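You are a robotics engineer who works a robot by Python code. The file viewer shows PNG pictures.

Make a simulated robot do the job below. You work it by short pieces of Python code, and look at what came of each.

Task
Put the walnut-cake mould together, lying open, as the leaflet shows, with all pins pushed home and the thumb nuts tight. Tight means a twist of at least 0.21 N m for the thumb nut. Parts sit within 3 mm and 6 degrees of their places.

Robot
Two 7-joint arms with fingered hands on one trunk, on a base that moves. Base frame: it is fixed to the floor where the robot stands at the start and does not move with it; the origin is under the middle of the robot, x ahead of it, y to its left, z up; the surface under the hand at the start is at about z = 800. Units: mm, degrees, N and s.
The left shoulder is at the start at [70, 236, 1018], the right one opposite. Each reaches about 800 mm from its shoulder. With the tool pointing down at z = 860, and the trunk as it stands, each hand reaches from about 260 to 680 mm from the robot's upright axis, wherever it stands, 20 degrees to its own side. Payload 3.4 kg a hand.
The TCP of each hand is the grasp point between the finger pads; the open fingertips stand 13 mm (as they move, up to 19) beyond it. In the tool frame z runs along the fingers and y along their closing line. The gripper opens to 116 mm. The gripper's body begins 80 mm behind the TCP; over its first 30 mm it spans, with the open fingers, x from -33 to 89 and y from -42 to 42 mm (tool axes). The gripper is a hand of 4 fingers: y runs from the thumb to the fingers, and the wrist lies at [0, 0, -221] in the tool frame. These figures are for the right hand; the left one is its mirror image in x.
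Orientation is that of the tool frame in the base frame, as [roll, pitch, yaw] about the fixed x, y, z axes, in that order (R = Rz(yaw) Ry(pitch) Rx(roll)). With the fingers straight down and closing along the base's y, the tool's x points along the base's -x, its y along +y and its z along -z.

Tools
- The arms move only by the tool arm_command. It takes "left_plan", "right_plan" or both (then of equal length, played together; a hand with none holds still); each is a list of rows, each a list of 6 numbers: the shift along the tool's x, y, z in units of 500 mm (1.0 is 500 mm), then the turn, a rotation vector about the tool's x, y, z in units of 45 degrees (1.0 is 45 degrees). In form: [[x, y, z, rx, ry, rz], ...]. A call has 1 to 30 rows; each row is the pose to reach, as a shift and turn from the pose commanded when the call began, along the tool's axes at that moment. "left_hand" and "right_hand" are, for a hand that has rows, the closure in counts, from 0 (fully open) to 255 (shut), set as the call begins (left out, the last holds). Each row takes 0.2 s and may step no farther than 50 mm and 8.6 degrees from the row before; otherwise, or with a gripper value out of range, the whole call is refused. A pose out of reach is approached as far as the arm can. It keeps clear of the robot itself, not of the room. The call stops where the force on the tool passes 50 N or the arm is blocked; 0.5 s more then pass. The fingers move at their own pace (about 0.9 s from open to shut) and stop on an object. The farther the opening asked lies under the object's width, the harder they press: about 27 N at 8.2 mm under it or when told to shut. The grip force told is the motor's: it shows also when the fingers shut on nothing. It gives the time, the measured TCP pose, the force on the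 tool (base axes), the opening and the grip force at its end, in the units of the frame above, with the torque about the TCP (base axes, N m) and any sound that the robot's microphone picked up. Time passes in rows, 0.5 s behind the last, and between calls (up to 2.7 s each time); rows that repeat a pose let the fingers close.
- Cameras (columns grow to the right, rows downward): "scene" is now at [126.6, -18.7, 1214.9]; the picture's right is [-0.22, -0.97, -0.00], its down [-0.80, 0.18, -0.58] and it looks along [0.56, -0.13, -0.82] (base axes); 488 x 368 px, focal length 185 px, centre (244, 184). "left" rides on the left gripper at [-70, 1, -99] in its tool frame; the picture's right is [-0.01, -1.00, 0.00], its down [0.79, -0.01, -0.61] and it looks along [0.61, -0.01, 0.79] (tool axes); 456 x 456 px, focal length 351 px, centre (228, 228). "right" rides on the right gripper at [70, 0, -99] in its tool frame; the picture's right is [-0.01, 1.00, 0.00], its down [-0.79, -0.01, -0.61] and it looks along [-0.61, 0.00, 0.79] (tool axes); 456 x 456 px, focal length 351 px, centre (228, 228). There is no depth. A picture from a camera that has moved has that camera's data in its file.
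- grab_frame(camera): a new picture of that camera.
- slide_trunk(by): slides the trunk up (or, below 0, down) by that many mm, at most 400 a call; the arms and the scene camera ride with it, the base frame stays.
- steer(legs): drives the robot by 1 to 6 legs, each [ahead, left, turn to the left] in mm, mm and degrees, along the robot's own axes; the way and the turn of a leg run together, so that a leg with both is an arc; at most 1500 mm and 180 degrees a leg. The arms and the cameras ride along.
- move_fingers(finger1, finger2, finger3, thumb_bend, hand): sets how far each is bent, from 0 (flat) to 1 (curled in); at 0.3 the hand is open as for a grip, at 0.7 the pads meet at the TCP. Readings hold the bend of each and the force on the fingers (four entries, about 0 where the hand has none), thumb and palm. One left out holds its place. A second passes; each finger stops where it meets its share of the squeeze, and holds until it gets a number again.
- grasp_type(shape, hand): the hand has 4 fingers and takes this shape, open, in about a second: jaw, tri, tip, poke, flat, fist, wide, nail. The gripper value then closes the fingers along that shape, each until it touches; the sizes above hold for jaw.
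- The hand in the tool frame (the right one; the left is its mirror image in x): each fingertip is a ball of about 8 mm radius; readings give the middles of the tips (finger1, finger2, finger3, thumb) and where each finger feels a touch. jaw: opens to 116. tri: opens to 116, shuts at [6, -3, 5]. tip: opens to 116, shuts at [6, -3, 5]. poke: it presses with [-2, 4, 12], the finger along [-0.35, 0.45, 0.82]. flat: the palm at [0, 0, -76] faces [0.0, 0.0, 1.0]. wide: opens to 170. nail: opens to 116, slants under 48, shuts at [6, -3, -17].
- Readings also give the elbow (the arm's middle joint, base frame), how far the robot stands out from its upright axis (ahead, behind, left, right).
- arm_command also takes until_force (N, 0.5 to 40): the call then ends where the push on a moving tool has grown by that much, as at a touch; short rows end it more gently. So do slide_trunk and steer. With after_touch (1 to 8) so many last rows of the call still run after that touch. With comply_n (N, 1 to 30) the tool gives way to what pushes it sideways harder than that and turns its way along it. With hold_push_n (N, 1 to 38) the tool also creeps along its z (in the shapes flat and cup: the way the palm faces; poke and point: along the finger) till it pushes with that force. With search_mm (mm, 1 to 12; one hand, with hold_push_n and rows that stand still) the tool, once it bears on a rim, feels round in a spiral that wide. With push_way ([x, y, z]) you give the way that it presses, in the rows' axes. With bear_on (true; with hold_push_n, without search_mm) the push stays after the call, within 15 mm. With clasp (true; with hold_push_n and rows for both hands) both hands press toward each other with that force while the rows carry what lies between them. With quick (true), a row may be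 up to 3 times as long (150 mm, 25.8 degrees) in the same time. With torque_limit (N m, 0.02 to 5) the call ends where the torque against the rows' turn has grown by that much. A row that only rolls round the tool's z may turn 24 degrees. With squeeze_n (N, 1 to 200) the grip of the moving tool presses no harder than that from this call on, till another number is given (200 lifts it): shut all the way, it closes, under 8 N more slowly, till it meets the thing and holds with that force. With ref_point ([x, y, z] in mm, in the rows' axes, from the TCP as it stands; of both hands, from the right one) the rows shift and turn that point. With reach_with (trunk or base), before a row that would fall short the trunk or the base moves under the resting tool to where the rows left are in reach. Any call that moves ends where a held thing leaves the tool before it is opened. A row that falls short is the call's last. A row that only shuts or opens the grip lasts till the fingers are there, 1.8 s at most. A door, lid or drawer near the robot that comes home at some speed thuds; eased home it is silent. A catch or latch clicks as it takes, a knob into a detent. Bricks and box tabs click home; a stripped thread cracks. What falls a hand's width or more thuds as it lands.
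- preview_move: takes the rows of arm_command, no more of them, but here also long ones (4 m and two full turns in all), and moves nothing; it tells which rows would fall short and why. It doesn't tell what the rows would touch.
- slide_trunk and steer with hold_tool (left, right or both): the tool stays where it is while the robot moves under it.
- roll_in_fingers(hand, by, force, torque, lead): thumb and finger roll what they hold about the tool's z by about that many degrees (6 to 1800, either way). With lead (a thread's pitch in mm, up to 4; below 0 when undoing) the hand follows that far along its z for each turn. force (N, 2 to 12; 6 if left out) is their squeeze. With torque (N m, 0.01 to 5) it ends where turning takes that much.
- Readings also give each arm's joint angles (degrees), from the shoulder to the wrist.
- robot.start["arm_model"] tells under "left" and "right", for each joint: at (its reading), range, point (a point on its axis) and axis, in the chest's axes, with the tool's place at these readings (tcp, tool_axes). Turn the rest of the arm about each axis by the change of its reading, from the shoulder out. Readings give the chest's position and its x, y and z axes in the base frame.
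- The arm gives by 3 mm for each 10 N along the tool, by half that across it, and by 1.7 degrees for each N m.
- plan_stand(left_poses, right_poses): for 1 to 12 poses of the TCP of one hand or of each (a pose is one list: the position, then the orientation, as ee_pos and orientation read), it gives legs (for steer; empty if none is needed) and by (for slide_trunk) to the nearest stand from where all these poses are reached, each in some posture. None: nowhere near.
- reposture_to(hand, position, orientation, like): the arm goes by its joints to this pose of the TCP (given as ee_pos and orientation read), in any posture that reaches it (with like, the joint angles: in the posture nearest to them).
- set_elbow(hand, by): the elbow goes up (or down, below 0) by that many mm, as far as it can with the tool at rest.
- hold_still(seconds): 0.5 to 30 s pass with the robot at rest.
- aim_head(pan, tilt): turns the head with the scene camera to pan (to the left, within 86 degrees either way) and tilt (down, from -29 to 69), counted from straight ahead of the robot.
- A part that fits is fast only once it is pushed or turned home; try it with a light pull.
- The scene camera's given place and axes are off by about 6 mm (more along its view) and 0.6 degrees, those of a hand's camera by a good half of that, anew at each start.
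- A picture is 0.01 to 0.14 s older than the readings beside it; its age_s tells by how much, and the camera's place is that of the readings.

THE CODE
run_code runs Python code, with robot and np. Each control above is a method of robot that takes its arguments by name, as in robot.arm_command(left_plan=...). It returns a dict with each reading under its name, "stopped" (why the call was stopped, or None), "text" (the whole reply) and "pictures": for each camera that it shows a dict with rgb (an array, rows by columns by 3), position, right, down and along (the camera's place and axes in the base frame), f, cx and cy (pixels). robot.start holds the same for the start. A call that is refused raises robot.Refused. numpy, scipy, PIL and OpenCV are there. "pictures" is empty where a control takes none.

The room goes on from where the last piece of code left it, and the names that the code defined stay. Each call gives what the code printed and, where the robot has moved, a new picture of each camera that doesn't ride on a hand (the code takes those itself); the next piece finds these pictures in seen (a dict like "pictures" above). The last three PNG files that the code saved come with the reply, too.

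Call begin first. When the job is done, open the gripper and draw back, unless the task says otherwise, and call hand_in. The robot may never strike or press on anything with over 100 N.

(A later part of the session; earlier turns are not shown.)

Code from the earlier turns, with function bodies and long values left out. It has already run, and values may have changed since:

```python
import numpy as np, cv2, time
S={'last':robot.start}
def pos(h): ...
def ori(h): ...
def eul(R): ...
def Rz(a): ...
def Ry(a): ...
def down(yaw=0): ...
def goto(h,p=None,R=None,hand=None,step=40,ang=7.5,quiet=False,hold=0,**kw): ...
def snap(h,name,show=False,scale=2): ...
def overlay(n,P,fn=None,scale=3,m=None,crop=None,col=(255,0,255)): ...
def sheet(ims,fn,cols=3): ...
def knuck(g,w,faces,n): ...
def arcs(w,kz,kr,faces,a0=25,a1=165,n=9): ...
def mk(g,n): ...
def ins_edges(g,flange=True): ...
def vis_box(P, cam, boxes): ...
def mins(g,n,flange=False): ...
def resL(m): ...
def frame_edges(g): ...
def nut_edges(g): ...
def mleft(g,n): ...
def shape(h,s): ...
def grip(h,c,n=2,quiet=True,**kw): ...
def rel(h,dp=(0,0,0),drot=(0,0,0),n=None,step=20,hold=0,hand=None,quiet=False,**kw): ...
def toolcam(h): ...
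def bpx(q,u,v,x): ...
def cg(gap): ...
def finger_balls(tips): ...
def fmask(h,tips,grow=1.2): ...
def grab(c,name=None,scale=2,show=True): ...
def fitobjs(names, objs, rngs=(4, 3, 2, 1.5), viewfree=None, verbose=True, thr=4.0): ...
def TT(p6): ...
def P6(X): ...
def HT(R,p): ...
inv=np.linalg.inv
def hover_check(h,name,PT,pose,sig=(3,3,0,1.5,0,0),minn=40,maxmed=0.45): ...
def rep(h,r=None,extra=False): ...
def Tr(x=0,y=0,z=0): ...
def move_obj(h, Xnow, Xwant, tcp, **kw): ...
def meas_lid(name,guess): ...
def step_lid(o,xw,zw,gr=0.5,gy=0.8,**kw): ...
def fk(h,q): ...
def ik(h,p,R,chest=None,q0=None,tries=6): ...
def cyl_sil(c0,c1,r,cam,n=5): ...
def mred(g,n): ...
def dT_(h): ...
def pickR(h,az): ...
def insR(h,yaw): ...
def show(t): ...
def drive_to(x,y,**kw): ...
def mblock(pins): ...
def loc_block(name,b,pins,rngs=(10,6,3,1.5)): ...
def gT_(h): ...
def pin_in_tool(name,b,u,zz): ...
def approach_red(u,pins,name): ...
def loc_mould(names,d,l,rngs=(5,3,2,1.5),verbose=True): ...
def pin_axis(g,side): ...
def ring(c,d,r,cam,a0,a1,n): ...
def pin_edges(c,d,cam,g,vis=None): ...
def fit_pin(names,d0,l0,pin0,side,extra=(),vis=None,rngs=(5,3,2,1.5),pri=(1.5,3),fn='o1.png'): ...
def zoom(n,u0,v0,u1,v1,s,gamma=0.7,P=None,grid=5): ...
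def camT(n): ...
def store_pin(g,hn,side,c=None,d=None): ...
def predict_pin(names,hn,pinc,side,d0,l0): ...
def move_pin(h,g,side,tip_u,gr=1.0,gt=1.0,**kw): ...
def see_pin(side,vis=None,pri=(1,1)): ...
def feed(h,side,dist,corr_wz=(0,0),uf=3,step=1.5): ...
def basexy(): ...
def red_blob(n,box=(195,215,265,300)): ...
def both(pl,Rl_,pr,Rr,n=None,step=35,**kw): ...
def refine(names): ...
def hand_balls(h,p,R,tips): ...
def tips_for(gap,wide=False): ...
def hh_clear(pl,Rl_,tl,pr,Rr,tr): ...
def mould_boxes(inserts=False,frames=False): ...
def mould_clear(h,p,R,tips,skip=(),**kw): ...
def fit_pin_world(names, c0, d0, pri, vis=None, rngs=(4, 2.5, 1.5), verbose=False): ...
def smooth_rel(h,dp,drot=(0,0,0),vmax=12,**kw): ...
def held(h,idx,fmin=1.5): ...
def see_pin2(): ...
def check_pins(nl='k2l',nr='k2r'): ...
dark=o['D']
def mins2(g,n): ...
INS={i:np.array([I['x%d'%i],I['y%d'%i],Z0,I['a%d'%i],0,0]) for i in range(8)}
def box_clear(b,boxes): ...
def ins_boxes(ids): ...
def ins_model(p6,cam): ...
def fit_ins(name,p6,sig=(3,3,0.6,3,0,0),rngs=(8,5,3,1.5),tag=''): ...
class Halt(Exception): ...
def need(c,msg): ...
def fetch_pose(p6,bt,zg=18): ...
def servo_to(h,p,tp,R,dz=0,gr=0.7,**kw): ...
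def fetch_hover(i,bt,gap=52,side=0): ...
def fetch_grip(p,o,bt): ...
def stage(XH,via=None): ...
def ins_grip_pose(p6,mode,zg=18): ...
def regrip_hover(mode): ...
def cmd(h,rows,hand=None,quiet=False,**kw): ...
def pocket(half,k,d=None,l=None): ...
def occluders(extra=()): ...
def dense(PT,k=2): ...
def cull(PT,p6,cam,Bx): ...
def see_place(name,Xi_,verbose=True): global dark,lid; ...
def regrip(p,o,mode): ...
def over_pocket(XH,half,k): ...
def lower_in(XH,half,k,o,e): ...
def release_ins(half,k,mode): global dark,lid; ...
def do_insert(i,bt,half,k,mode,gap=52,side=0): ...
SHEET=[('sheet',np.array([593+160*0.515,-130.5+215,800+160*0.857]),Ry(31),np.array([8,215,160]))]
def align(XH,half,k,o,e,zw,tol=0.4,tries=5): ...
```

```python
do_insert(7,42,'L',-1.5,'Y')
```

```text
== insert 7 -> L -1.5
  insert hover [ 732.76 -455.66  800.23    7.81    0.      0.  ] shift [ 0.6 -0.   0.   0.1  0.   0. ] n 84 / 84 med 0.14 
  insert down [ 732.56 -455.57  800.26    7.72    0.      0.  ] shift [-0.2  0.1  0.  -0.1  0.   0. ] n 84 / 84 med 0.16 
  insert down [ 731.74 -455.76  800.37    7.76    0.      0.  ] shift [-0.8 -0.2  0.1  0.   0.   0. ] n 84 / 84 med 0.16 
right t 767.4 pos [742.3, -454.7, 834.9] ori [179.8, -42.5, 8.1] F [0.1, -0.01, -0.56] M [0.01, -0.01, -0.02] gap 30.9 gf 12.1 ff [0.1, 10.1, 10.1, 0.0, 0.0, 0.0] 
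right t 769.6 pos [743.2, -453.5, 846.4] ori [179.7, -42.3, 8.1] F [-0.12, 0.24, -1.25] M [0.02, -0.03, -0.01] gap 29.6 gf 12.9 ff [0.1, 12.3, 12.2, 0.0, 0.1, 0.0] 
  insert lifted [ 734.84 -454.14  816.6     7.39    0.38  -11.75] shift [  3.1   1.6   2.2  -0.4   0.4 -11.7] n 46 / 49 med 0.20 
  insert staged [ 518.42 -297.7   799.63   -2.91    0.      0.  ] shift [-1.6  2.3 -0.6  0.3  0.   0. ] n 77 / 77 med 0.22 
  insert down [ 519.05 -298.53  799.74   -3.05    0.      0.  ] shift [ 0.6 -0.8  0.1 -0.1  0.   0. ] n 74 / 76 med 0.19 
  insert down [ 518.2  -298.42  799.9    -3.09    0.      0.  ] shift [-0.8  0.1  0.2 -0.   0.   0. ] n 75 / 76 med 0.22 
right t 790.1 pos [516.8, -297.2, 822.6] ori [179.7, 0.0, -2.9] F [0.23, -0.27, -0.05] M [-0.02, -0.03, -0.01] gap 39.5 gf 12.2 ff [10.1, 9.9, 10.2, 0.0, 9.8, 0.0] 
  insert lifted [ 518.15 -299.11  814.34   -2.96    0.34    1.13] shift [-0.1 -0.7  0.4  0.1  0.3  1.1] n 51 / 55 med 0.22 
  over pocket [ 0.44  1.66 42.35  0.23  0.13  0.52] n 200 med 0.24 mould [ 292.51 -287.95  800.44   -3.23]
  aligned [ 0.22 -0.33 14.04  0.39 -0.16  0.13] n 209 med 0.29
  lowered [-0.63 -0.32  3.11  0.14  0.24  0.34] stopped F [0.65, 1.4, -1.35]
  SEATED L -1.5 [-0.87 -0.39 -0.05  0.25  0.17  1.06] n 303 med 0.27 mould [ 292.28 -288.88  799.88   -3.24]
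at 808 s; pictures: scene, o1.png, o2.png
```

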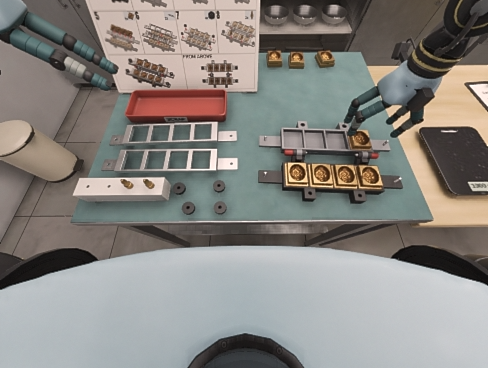

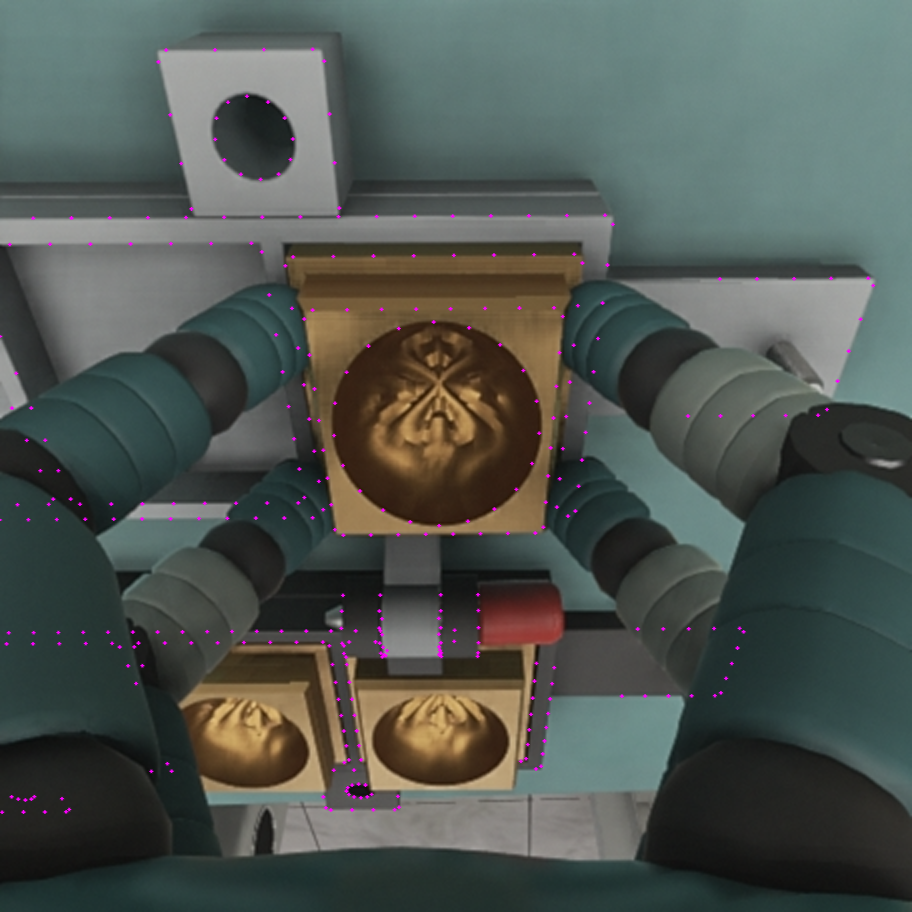

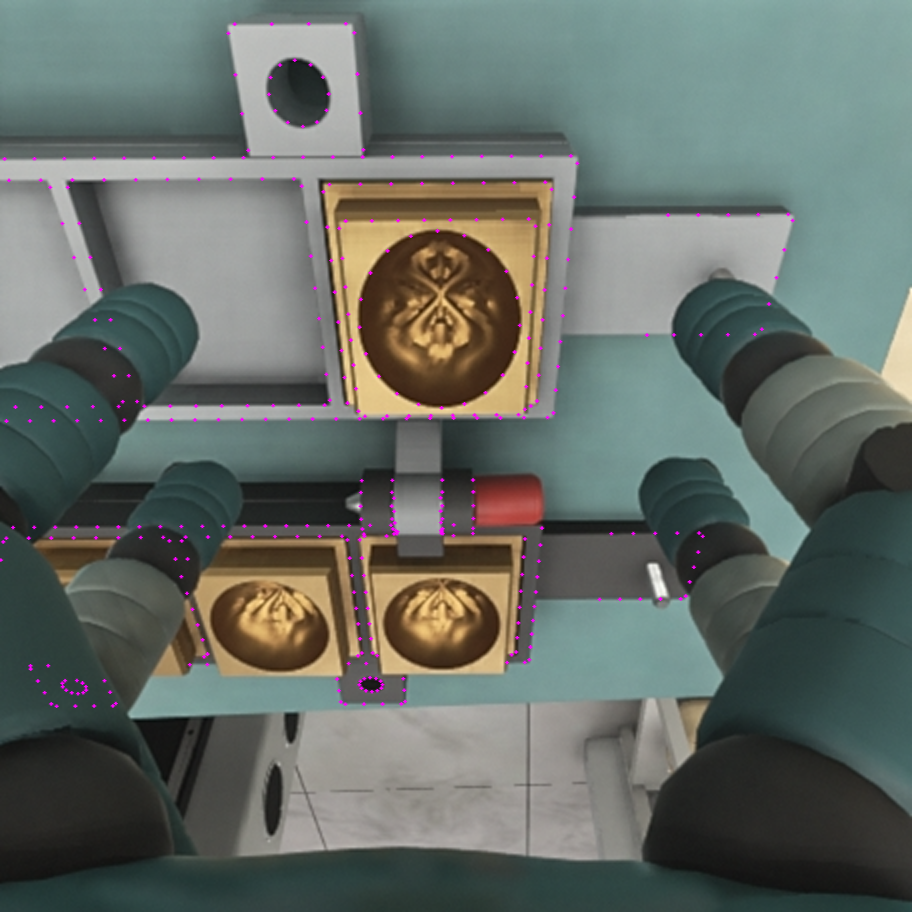

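```python
do_insert(6,42,'L',1.5,'Y')
```

```text
== insert 6 -> L 1.5
  insert hover [ 734.22 -359.25  799.56    8.5     0.      0.  ] shift [-0.2  0.9 -0.6  0.2  0.   0. ] n 84 / 84 med 0.16 
  insert down [ 734.7  -359.31  799.82    8.56    0.      0.  ] shift [ 0.5 -0.1  0.3  0.1  0.   0. ] n 83 / 83 med 0.16 
  insert down [ 735.01 -360.27  800.04    8.51    0.      0.  ] shift [ 0.3 -1.   0.2 -0.1  0.   0. ] n 84 / 84 med 0.17 
right t 820.0 pos [744.8, -359.0, 833.7] ori [179.8, -42.1, 8.6] F [0.06, -0.24, -0.6] M [0.04, -0.02, 0.0] gap 31.5 gf 13.0 ff [0.1, 10.2, 10.1, 0.0, 0.1, 0.0] 
right t 822.2 pos [745.8, -358.5, 847.7] ori [179.8, -42.1, 8.6] F [-0.03, -0.15, -1.36] M [-0.02, -0.03, -0.02] gap 30.3 gf 12.7 ff [0.0, 11.0, 11.0, 0.1, 0.1, 0.1] 
  insert lifted [ 735.27 -360.63  814.15    8.33   -0.29   -0.66] shift [ 0.3 -0.4  0.1 -0.2 -0.3 -0.7] n 53 / 53 med 0.15 
  insert staged [ 518.81 -299.9   800.28   -2.6     0.      0.  ] shift [-1.2  0.1  0.1  0.6  0.   0. ] n 77 / 77 med 0.23 
  insert down [ 517.78 -299.6   799.68   -2.79    0.      0.  ] shift [-1.   0.3 -0.6 -0.2  0.   0. ] n 76 / 76 med 0.23 
  insert down [ 517.8  -299.6   799.66   -2.76    0.      0.  ] shift [ 0. -0. -0.  0.  0.  0.] n 76 / 76 med 0.22 
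  insert down [ 518.98 -299.87  799.89   -2.68    0.      0.  ] shift [ 1.2 -0.3  0.2  0.1  0.   0. ] n 76 / 76 med 0.23 
  insert down [ 517.98 -299.89  800.28   -2.73    0.      0.  ] shift [-1.  -0.   0.4 -0.1  0.   0. ] n 76 / 76 med 0.22 
right t 844.6 pos [517.7, -299.5, 822.5] ori [-180.0, 0.1, -2.8] F [0.02, 0.0, 0.14] M [-0.03, 0.01, 0.0] gap 39.9 gf 11.9 ff [9.8, 9.7, 9.2, 0.0, 9.9, 0.0] 
  insert lifted [ 518.95 -298.69  814.24   -2.88    0.36    0.63] shift [ 1.   1.2 -0.  -0.1  0.4  0.6] n 54 / 56 med 0.22 
  over pocket [-0.33 -0.47 44.51  0.1   0.13  0.15] n 202 med 0.23 mould [ 292.88 -288.47  800.45   -3.19]
  aligned [-0.4   0.18 12.66  0.26 -0.12  0.12] n 222 med 0.30
  aligned [ 0.71  0.66 11.93  0.26 -0.19  0.24] n 221 med 0.29
  aligned [-0.21  0.09 13.28  0.16 -0.12  0.07] n 227 med 0.30
  lowered [-0.   -0.33  2.78  0.09 -0.24  0.23] stopped F [-0.34, 0.5, -1.13]
  SEATED L 1.5 [-0.04 -0.12 -0.68  0.08  0.37  0.68] n 306 med 0.26 mould [ 292.69 -288.6   800.19   -3.17]
at 864 s; pictures: scene, o1.png, o2.png
```

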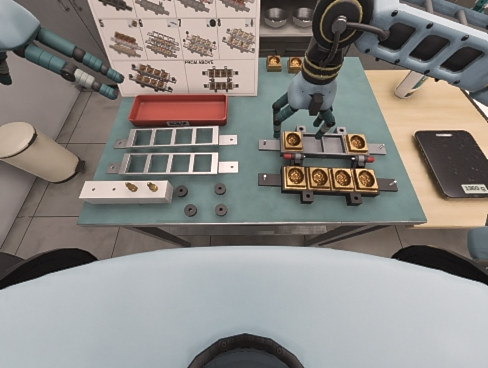

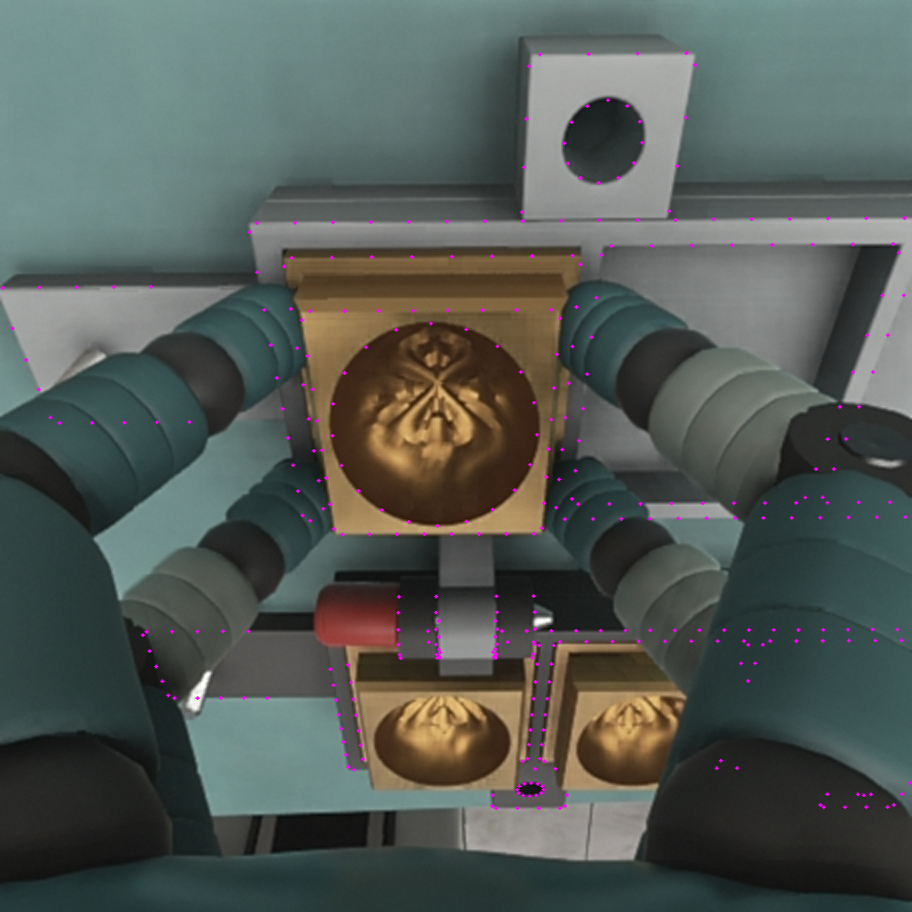

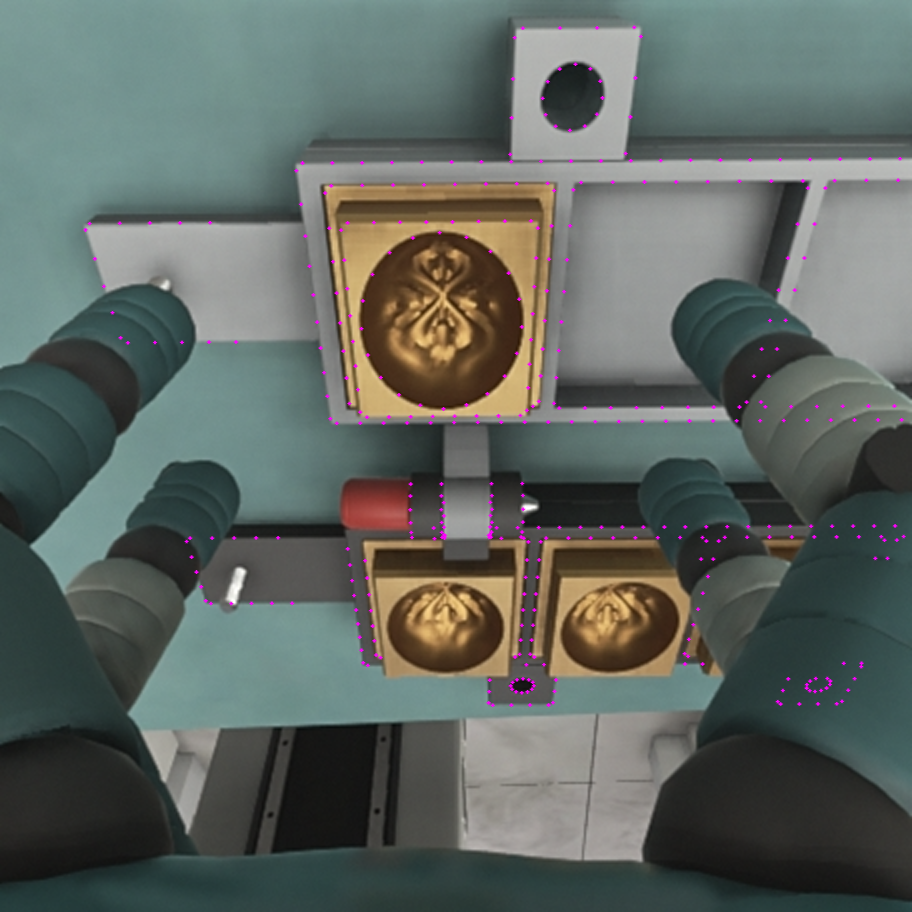

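```python
do_insert(5,42,'L',-0.5,'X',gap=50)
```

```text
== insert 5 -> L -0.5
  insert hover [ 729.54 -264.2   799.94   -3.46    0.      0.  ] shift [ 1.1  0.1 -0.3 -0.   0.   0. ] n 84 / 84 med 0.13 
  insert down [ 728.34 -264.58  800.18   -3.52    0.      0.  ] shift [-1.2 -0.4  0.2 -0.1  0.   0. ] n 84 / 84 med 0.16 
right t 875.1 pos [738.9, -265.9, 834.8] ori [180.0, -42.1, -3.2] F [-0.48, 0.08, 0.82] M [0.0, 0.05, -0.04] gap 27.4 gf 0.0 ff [0.1, 11.1, 11.3, 0.0, 0.0, 0.1] 
right t 877.3 pos [739.7, -265.1, 846.8] ori [-180.0, -42.2, -3.1] F [0.1, -0.08, -1.04] M [0.01, 0.0, -0.01] gap 28.0 gf 0.1 ff [0.0, 22.0, 22.0, 0.0, 0.0, 0.1] 
  insert lifted [ 729.62 -263.98  812.2    -3.35   -0.07   -0.73] shift [ 1.3  0.6 -2.   0.2 -0.1 -0.7] n 66 / 67 med 0.19 
  insert staged [ 517.43 -300.47  799.78   -3.25    0.      0.  ] shift [-2.6 -0.5 -0.4 -0.1  0.   0. ] n 77 / 77 med 0.18 
  insert down [ 517.82 -299.49  800.83   -3.27    0.      0.  ] shift [ 0.4  1.   1.1 -0.   0.   0. ] n 68 / 70 med 0.26 
  insert down [ 517.77 -299.83  798.79   -3.31    0.      0.  ] shift [-0.  -0.3 -2.  -0.   0.   0. ] n 52 / 70 med 0.34 BAD
Traceback (most recent call last):
  File "code101", line 1, in <module>
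    do_insert(5,42,'L',-0.5,'X',gap=50)
    ~~~~~~~~~^^^^^^^^^^^^^^^^^^^^^^^^^^
  File "code92", line 8, in do_insert
    p,o=regrip_hover(mode); XH=regrip(p,o,mode)
                               ~~~~~~^^^^^^^^^^
  File "code90", line 25, in regrip
    p=snap('right','f5'); o=fit_ins('f5',o['I'],rngs=(5,3,1.5),tag='down'); need(o['good'],'bad fit')
                                                                            ~~~~^^^^^^^^^^^^^^^^^^^^^
  File "code87", line 17, in need
    if not c: raise Halt(msg)
              ^^^^^^^^^^^^^^^
Halt: bad fit
at 898 s; pictures: scene, o1.png
```

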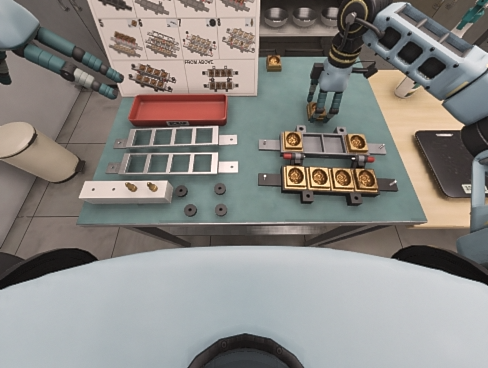

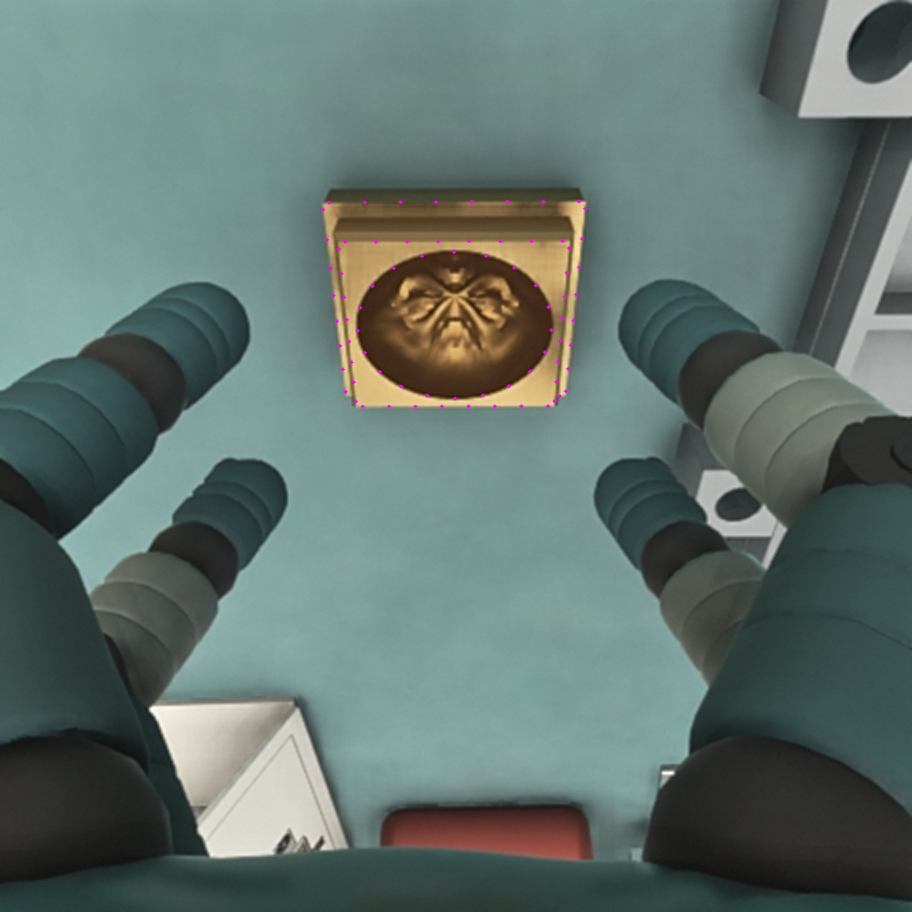

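```python
p=snap('right','f5'); o=fit_ins('f5',np.array([517.8,-299.8,799.8,-3.3,0,0]),rngs=(5,3,1.5),tag='down'); overlay('f5',o['_P'],'o1.png',2); rep('right')
```

```text
insert down [ 517.76 -300.76  799.38   -3.26    0.      0.  ] shift [-0.  -1.  -0.4  0.   0.   0. ] n 67 / 70 med 0.24 
right t 898.1 pos [518.0, -300.8, 822.4] ori [-179.7, 0.3, -93.3] F [-0.01, 0.34, -0.04] M [0.01, 0.02, 0.01] gap 61.2 gf 0.1 ff [0.0, 0.0, 0.1, 0.0, 0.0, 0.0] 
at 898 s; pictures: scene, o1.png
```

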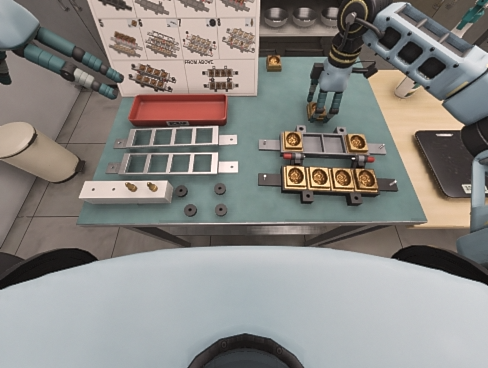

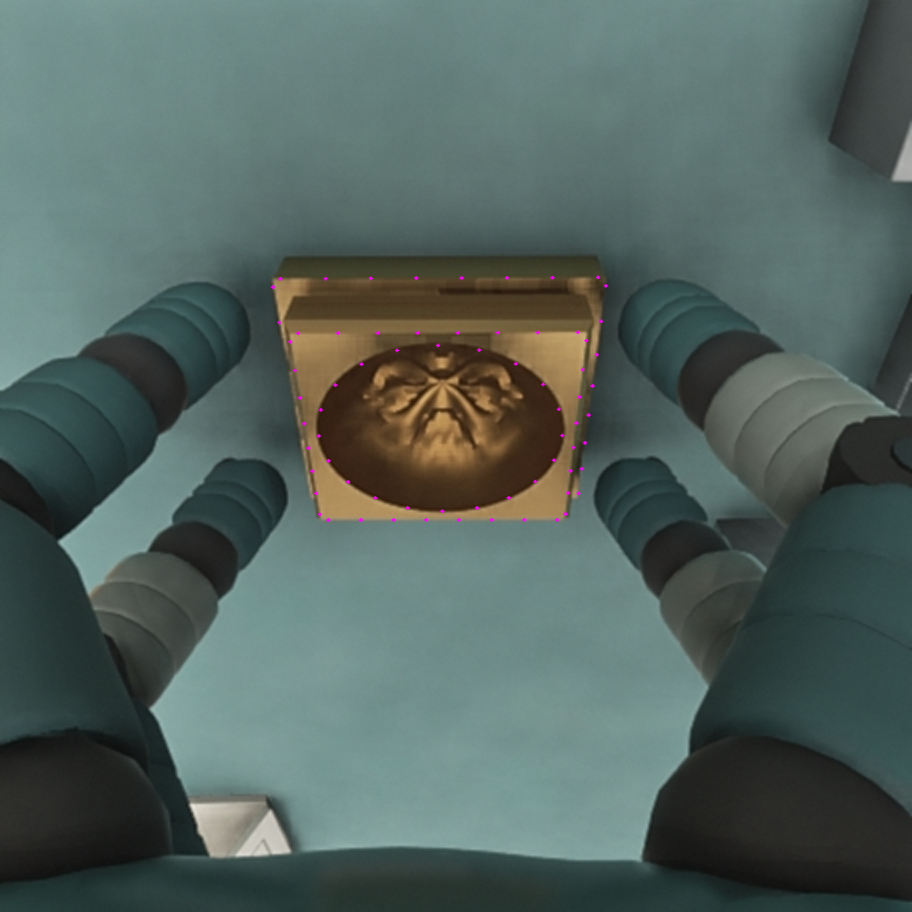

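```python
def regrip(p,o,mode):
    tp,R=ins_grip_pose(o['I'],mode)
    if np.abs(tp-p['tcp']).max()>0.9:
        r=servo_to('right',p,tp,R,step=8,until_force=3,quiet=True); need(not r['stopped'],'touch on the way down')
        for k in range(4):
            I0=o['I'].copy(); I0[2]=799.8
            p=snap('right','f5'); o=fit_ins('f5',I0,sig=(3,3,1.0,3,0,0),rngs=(5,3,1.5),tag='down'); need(o['good'],'bad fit')
            tp,R=ins_grip_pose(o['I'],mode); e=tp-p['tcp']
            if np.abs(e).max()<0.8: break
            rel('right',e*0.6,quiet=True,until_force=3)
    r=grip('right',cg(27 if mode=='Y' else 34),6,quiet=False,squeeze_n=12); need(held('right',(0,1,2,4),4),'no grip')
    smooth_rel('right',[0,0,14],vmax=5,quiet=True)
    p=snap('right','f6'); o=fit_ins('f6',o['I']+[0,0,14,0,0,0],sig=(2,2,1,2,1,1),tag='lifted')
    need(held('right',(0,1,2,4),4) and o['good'],'lost it')
    return inv(HT(p['R'],p['tcp']))@TT(o['I'])
XH=regrip(p,o,'X')
o,e=over_pocket(XH,'L',-0.5); o,e=align(XH,'L',-0.5,o,e,13)
o,e=lower_in(XH,'L',-0.5,o,e); release_ins('L',-0.5,'X')
```

```text
right t 899.9 pos [518.0, -300.8, 822.1] ori [-179.7, 0.3, -93.3] F [-0.11, -0.16, 0.0] M [0.0, -0.02, 0.01] gap 45.6 gf 12.0 ff [9.8, 9.7, 9.4, 0.0, 10.0, 0.0] 
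  insert lifted [ 518.12 -300.68  814.46   -3.72   -0.09   -0.89] shift [ 0.4  0.1  1.1 -0.5 -0.1 -0.9] n 47 / 51 med 0.36 
  over pocket [ 0.22 -1.98 42.43  0.04 -0.04  0.15] n 288 med 0.27 mould [ 292.6  -287.95  800.89   -3.16]
  aligned [-1.56 -1.55 13.79 -0.32 -0.4   0.69] n 245 med 0.28
  aligned [-0.69  0.32 12.45  0.17  0.03  0.61] n 253 med 0.29
  aligned [-0.68  0.28 12.45  0.1   0.03  0.63] n 252 med 0.30
  aligned [ 0.15 -0.2  12.67  0.11  0.    0.61] n 247 med 0.28
  lowered [-0.12  0.15  3.77 -0.27  0.32  0.7 ] stopped F [-0.28, -0.12, -0.75]
  lowered [-0.14 -0.12  3.94 -0.3  -0.07  0.54] stopped F [0.34, -0.35, -0.87]
  lowered [-0.17 -0.04  3.82 -0.13 -0.19  0.53] stopped F [0.4, -0.17, -0.68]
  lowered [-0.27  0.15  3.8   0.08 -0.35  1.1 ] stopped F [0.27, -0.88, -0.55]
Traceback (most recent call last):
  File "code103", line 18, in <module>
    o,e=lower_in(XH,'L',-0.5,o,e); release_ins('L',-0.5,'X')
        ~~~~~~~~^^^^^^^^^^^^^^^^^
  File "code91", line 13, in lower_in
    overlay('f7',o['_P'],'o1.png',2); need(e[2]<3.5,'not in the pocket')
                                      ~~~~^^^^^^^^^^^^^^^^^^^^^^^^^^^^^^
  File "code87", line 17, in need
    if not c: raise Halt(msg)
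              ^^^^^^^^^^^^^^^
Halt: not in the pocket
at 921 s; pictures: scene, o1.png
```

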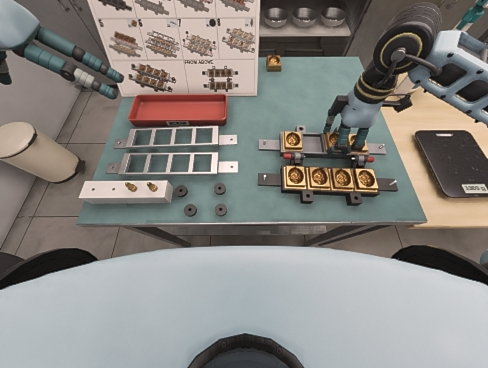

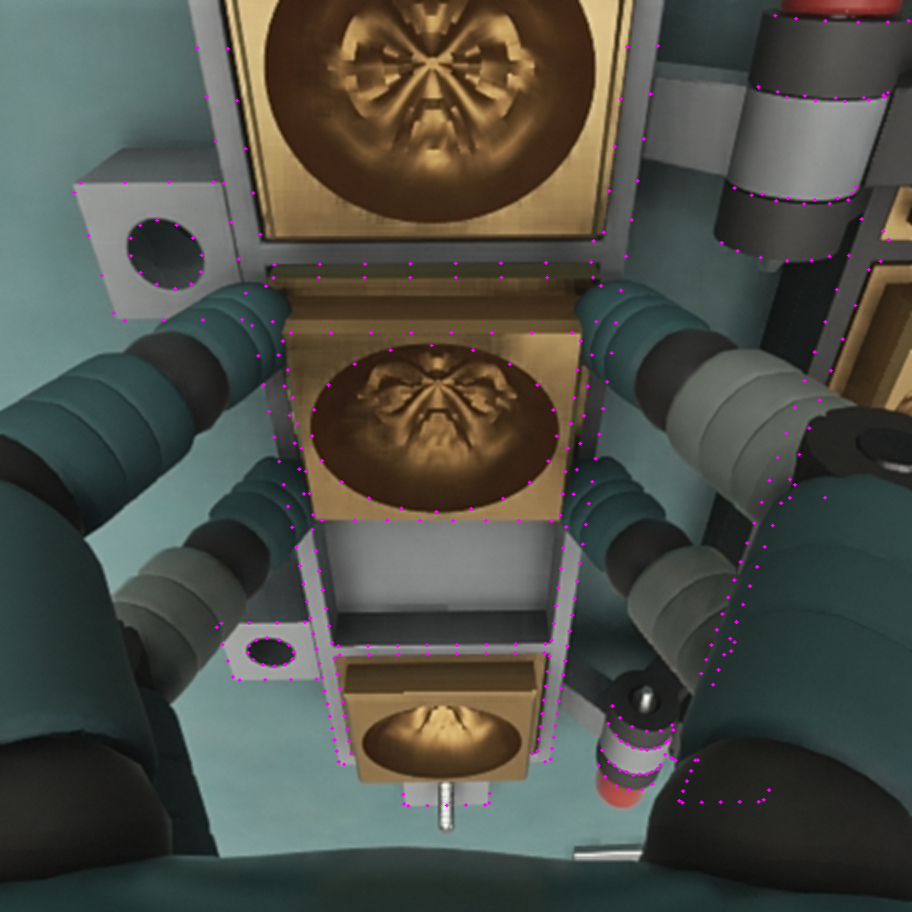

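```python
release_ins('L',-0.5,'X')
```

```text
SEATED L -0.5 [ 0.36  0.39 -0.56  0.14  0.64  0.23] n 360 med 0.22 mould [ 292.31 -289.19  800.23   -3.13]
at 925 s; pictures: scene, o2.png
```

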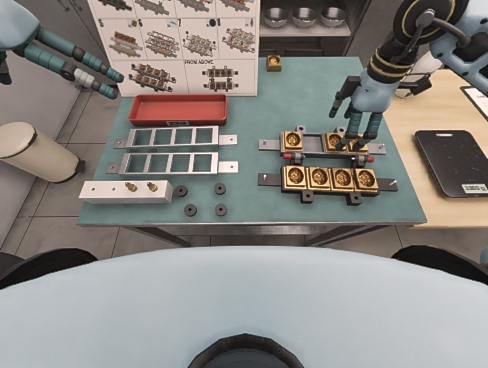

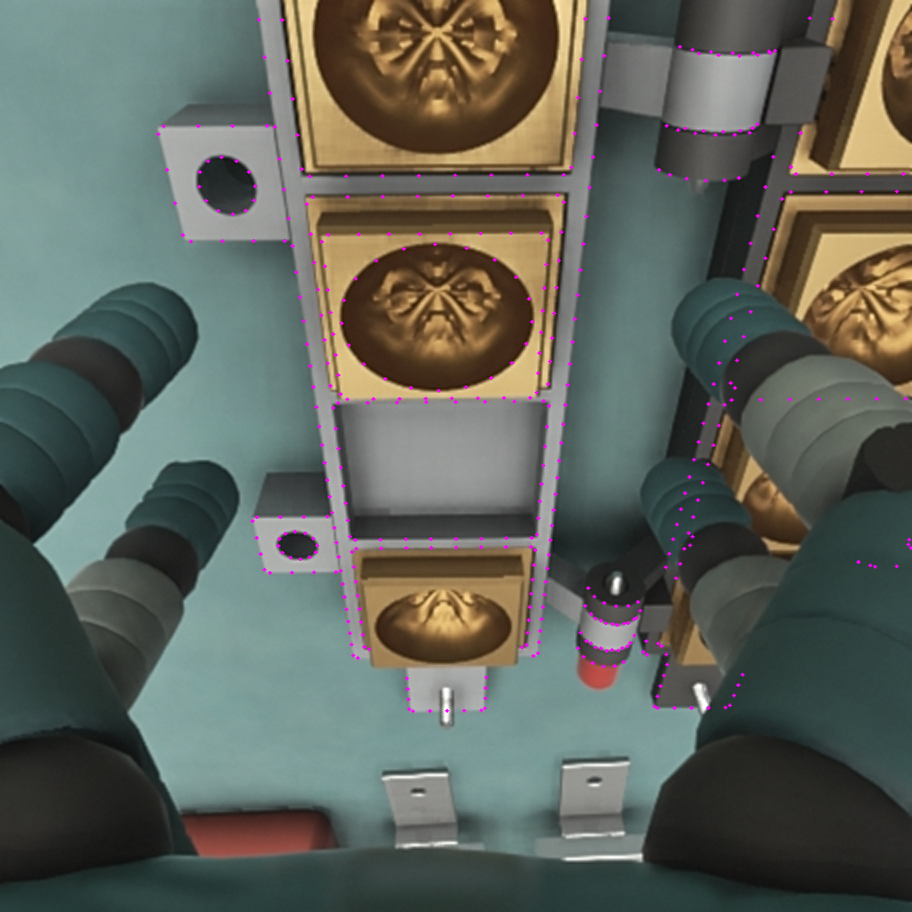

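```python
def lower_in(XH,half,k,o,e):
    Rm=Rz(dark[3])
    for it in range(4):
        r=rel('right',Rm@[-0.6*e[0],-0.6*e[1],0]+[0,0,-(e[2]+1.5)],n=max(4,int(e[2]+1.5)),until_force=3,quiet=True)
        p=snap('right','f7'); o=see_place('f7',HT(p['R'],p['tcp'])@XH)
        e=P6(inv(pocket(half,k,o['M'],o['L']))@TT(o['I'])); print('  lowered',e,'stopped' if r['stopped'] else '','F',S['last']['right_mean force'])
        if e[2]<4.3: break
        if e[2]>7:
            rel('right',[0,0,2.5],quiet=True); e[2]+=2.5
            p=snap('right','f7'); o=see_place('f7',HT(p['R'],p['tcp'])@XH); e=P6(inv(pocket(half,k,o['M'],o['L']))@TT(o['I']))
            o,e=align(XH,half,k,o,e,12.5,tol=0.25)
    overlay('f7',o['_P'],'o1.png',2); need(e[2]<4.3,'not in the pocket')
    return o,e
print(SHEET)
i,bt,gap,side=4,42,48,40
rel('right',[0,0,35],quiet=True)
goto('right',[540,-330,935],Ry(-bt)@down(180),quiet=True,hand=cg(gap))
tp,R=fetch_pose(INS[i],bt)
goto('right',tp+[0,-side,60],R,hand=cg(gap),quiet=True,step=30); r=goto('right',tp+[0,-side,22],R,step=15,until_force=4)
p=snap('right','f1',show=True)
print(S['last']['right_joints'] if 'right_joints' in S['last'] else list(S['last'].keys()))
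```

```text
[('sheet', array([675.4 ,  84.5 , 937.12]), array([[ 0.86,  0.  ,  0.52],
       [ 0.  ,  1.  ,  0.  ],
       [-0.52,  0.  ,  0.86]]), array([  8, 215, 160]))]
right t 933.9 pos [749.6, -231.3, 856.1] ori [-179.9, -42.2, 0.4] F [1.2, 0.2, -0.5] M [0.02, 0.0, 0.04] gap 48.0 gf 0.1 ff [0.0, 0.1, 0.0, 0.1, 0.0, 0.1] 
['stopped', 'text', 't', 'left_ee_pos', 'left_orientation', 'left_wrist_force', 'left_mean force', 'left_moment', 'left_finger_gap', 'left_finger_force', 'left_shape', 'left_bend', 'left_finger forces', 'left_fingertips', 'left_joint angles', 'left_elbow', 'right_ee_pos', 'right_orientation', 'right_wrist_force', 'right_mean force', 'right_moment', 'right_finger_gap', 'right_finger_force', 'right_shape', 'right_bend', 'right_finger forces', 'right_fingertips', 'right_joint angles', 'right_elbow', 'trunk travel left (down, up)', 'robot x, y, heading', 'stands out', 'chest position', 'chest axes', 'head pan, tilt', 'pictures']
at 934 s; pictures: scene, f1.png
```

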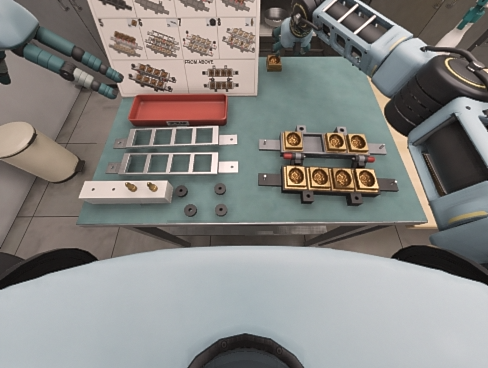

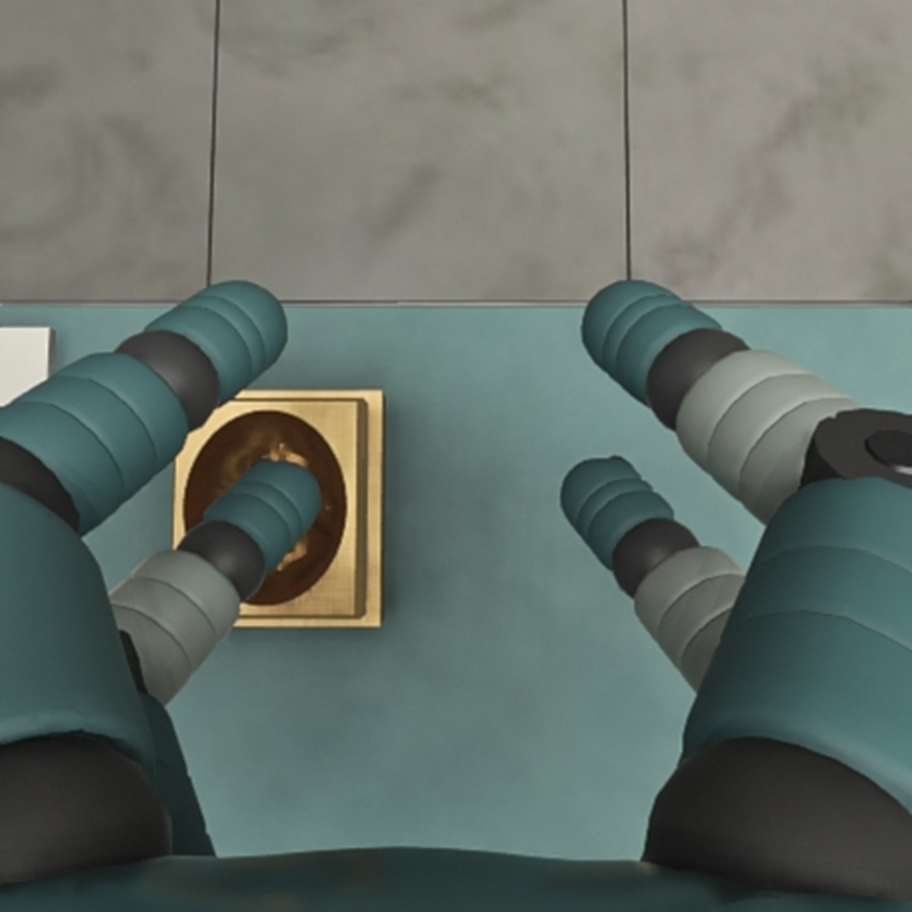

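```python
r=goto('right',tp+[0,-2,22],R,step=8,until_force=3,quiet=True); need(not r['stopped'],'stopped on the way')
p=snap('right','f1'); o=fit_ins('f1',INS[i],tag='hover'); overlay('f1',o['_P'],'o1.png',2)
need(o['good'] and np.abs(o['I']-INS[i])[:2].max()<3,'insert not where expected')
XH=fetch_grip(p,o,bt)
stage(XH,via=[0,-45,3])
p,o=regrip_hover('X'); XH=regrip(p,o,'X')
o,e=over_pocket(XH,'L',0.5); o,e=align(XH,'L',0.5,o,e,13)
o,e=lower_in(XH,'L',0.5,o,e); release_ins('L',0.5,'X')
```

```text
insert hover [ 738.44 -191.56  799.16    0.19    0.      0.  ] shift [ 0.8  0.4 -1.  -0.1  0.   0. ] n 84 / 84 med 0.22 
  insert down [ 738.44 -191.92  800.22    0.36    0.      0.  ] shift [ 0.  -0.4  1.1  0.2  0.   0. ] n 81 / 81 med 0.18 
right t 942.7 pos [747.6, -191.6, 835.8] ori [-179.8, -41.9, 0.0] F [-0.5, 0.39, 1.07] M [0.05, 0.07, -0.02] gap 27.9 gf 0.0 ff [0.0, 11.2, 11.8, 0.1, 0.0, 0.0] 
right t 944.9 pos [749.1, -192.7, 848.8] ori [-179.9, -41.9, 0.0] F [0.26, -0.06, -0.96] M [-0.06, -0.02, 0.01] gap 28.8 gf 0.0 ff [0.0, 20.9, 20.8, 0.0, 0.1, 0.1] 
  insert lifted [ 739.9  -193.08  814.41    0.37    0.21   -0.21] shift [ 1.5 -1.2  0.2  0.   0.2 -0.2] n 64 / 65 med 0.21 
  insert staged [ 518.98 -299.09  799.64   -3.5     0.      0.  ] shift [-1.   0.9 -0.6 -0.3  0.   0. ] n 76 / 76 med 0.21 
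  insert down [ 518.94 -299.52  800.07   -3.47    0.      0.  ] shift [-0.  -0.4  0.3  0.   0.   0. ] n 67 / 70 med 0.21 
right t 968.6 pos [519.2, -298.4, 822.8] ori [-179.7, 0.1, -93.5] F [-0.02, -0.06, -0.06] M [-0.02, -0.01, 0.01] gap 45.6 gf 12.4 ff [9.9, 10.0, 9.5, 0.0, 10.0, 0.0] 
  insert lifted [ 519.35 -299.94  815.8    -3.66   -0.78   -0.43] shift [ 0.4 -0.4  1.7 -0.2 -0.8 -0.4] n 51 / 49 med 0.37 
  over pocket [-1.52 -1.27 42.25 -0.42 -0.29  0.31] n 159 med 0.28 mould [ 292.43 -288.5   800.01   -3.13]
  aligned [-0.62 -0.92 12.9   0.03  0.19 -0.26] n 141 med 0.30
  aligned [-0.61 -0.8  12.84  0.02  0.25 -0.26] n 140 med 0.30
  aligned [ 0.1   0.13 13.28  0.1   0.89 -0.56] n 144 med 0.30
  lowered [ 0.   -0.01  3.18  0.1   0.36 -0.24] stopped F [0.35, 0.05, -0.6]
  SEATED L 0.5 [-0.15  0.68 -0.53  0.48  0.62 -0.31] n 250 med 0.22 mould [ 292.83 -288.61  799.64   -3.13]
at 988 s; pictures: scene, o1.png, o2.png
```

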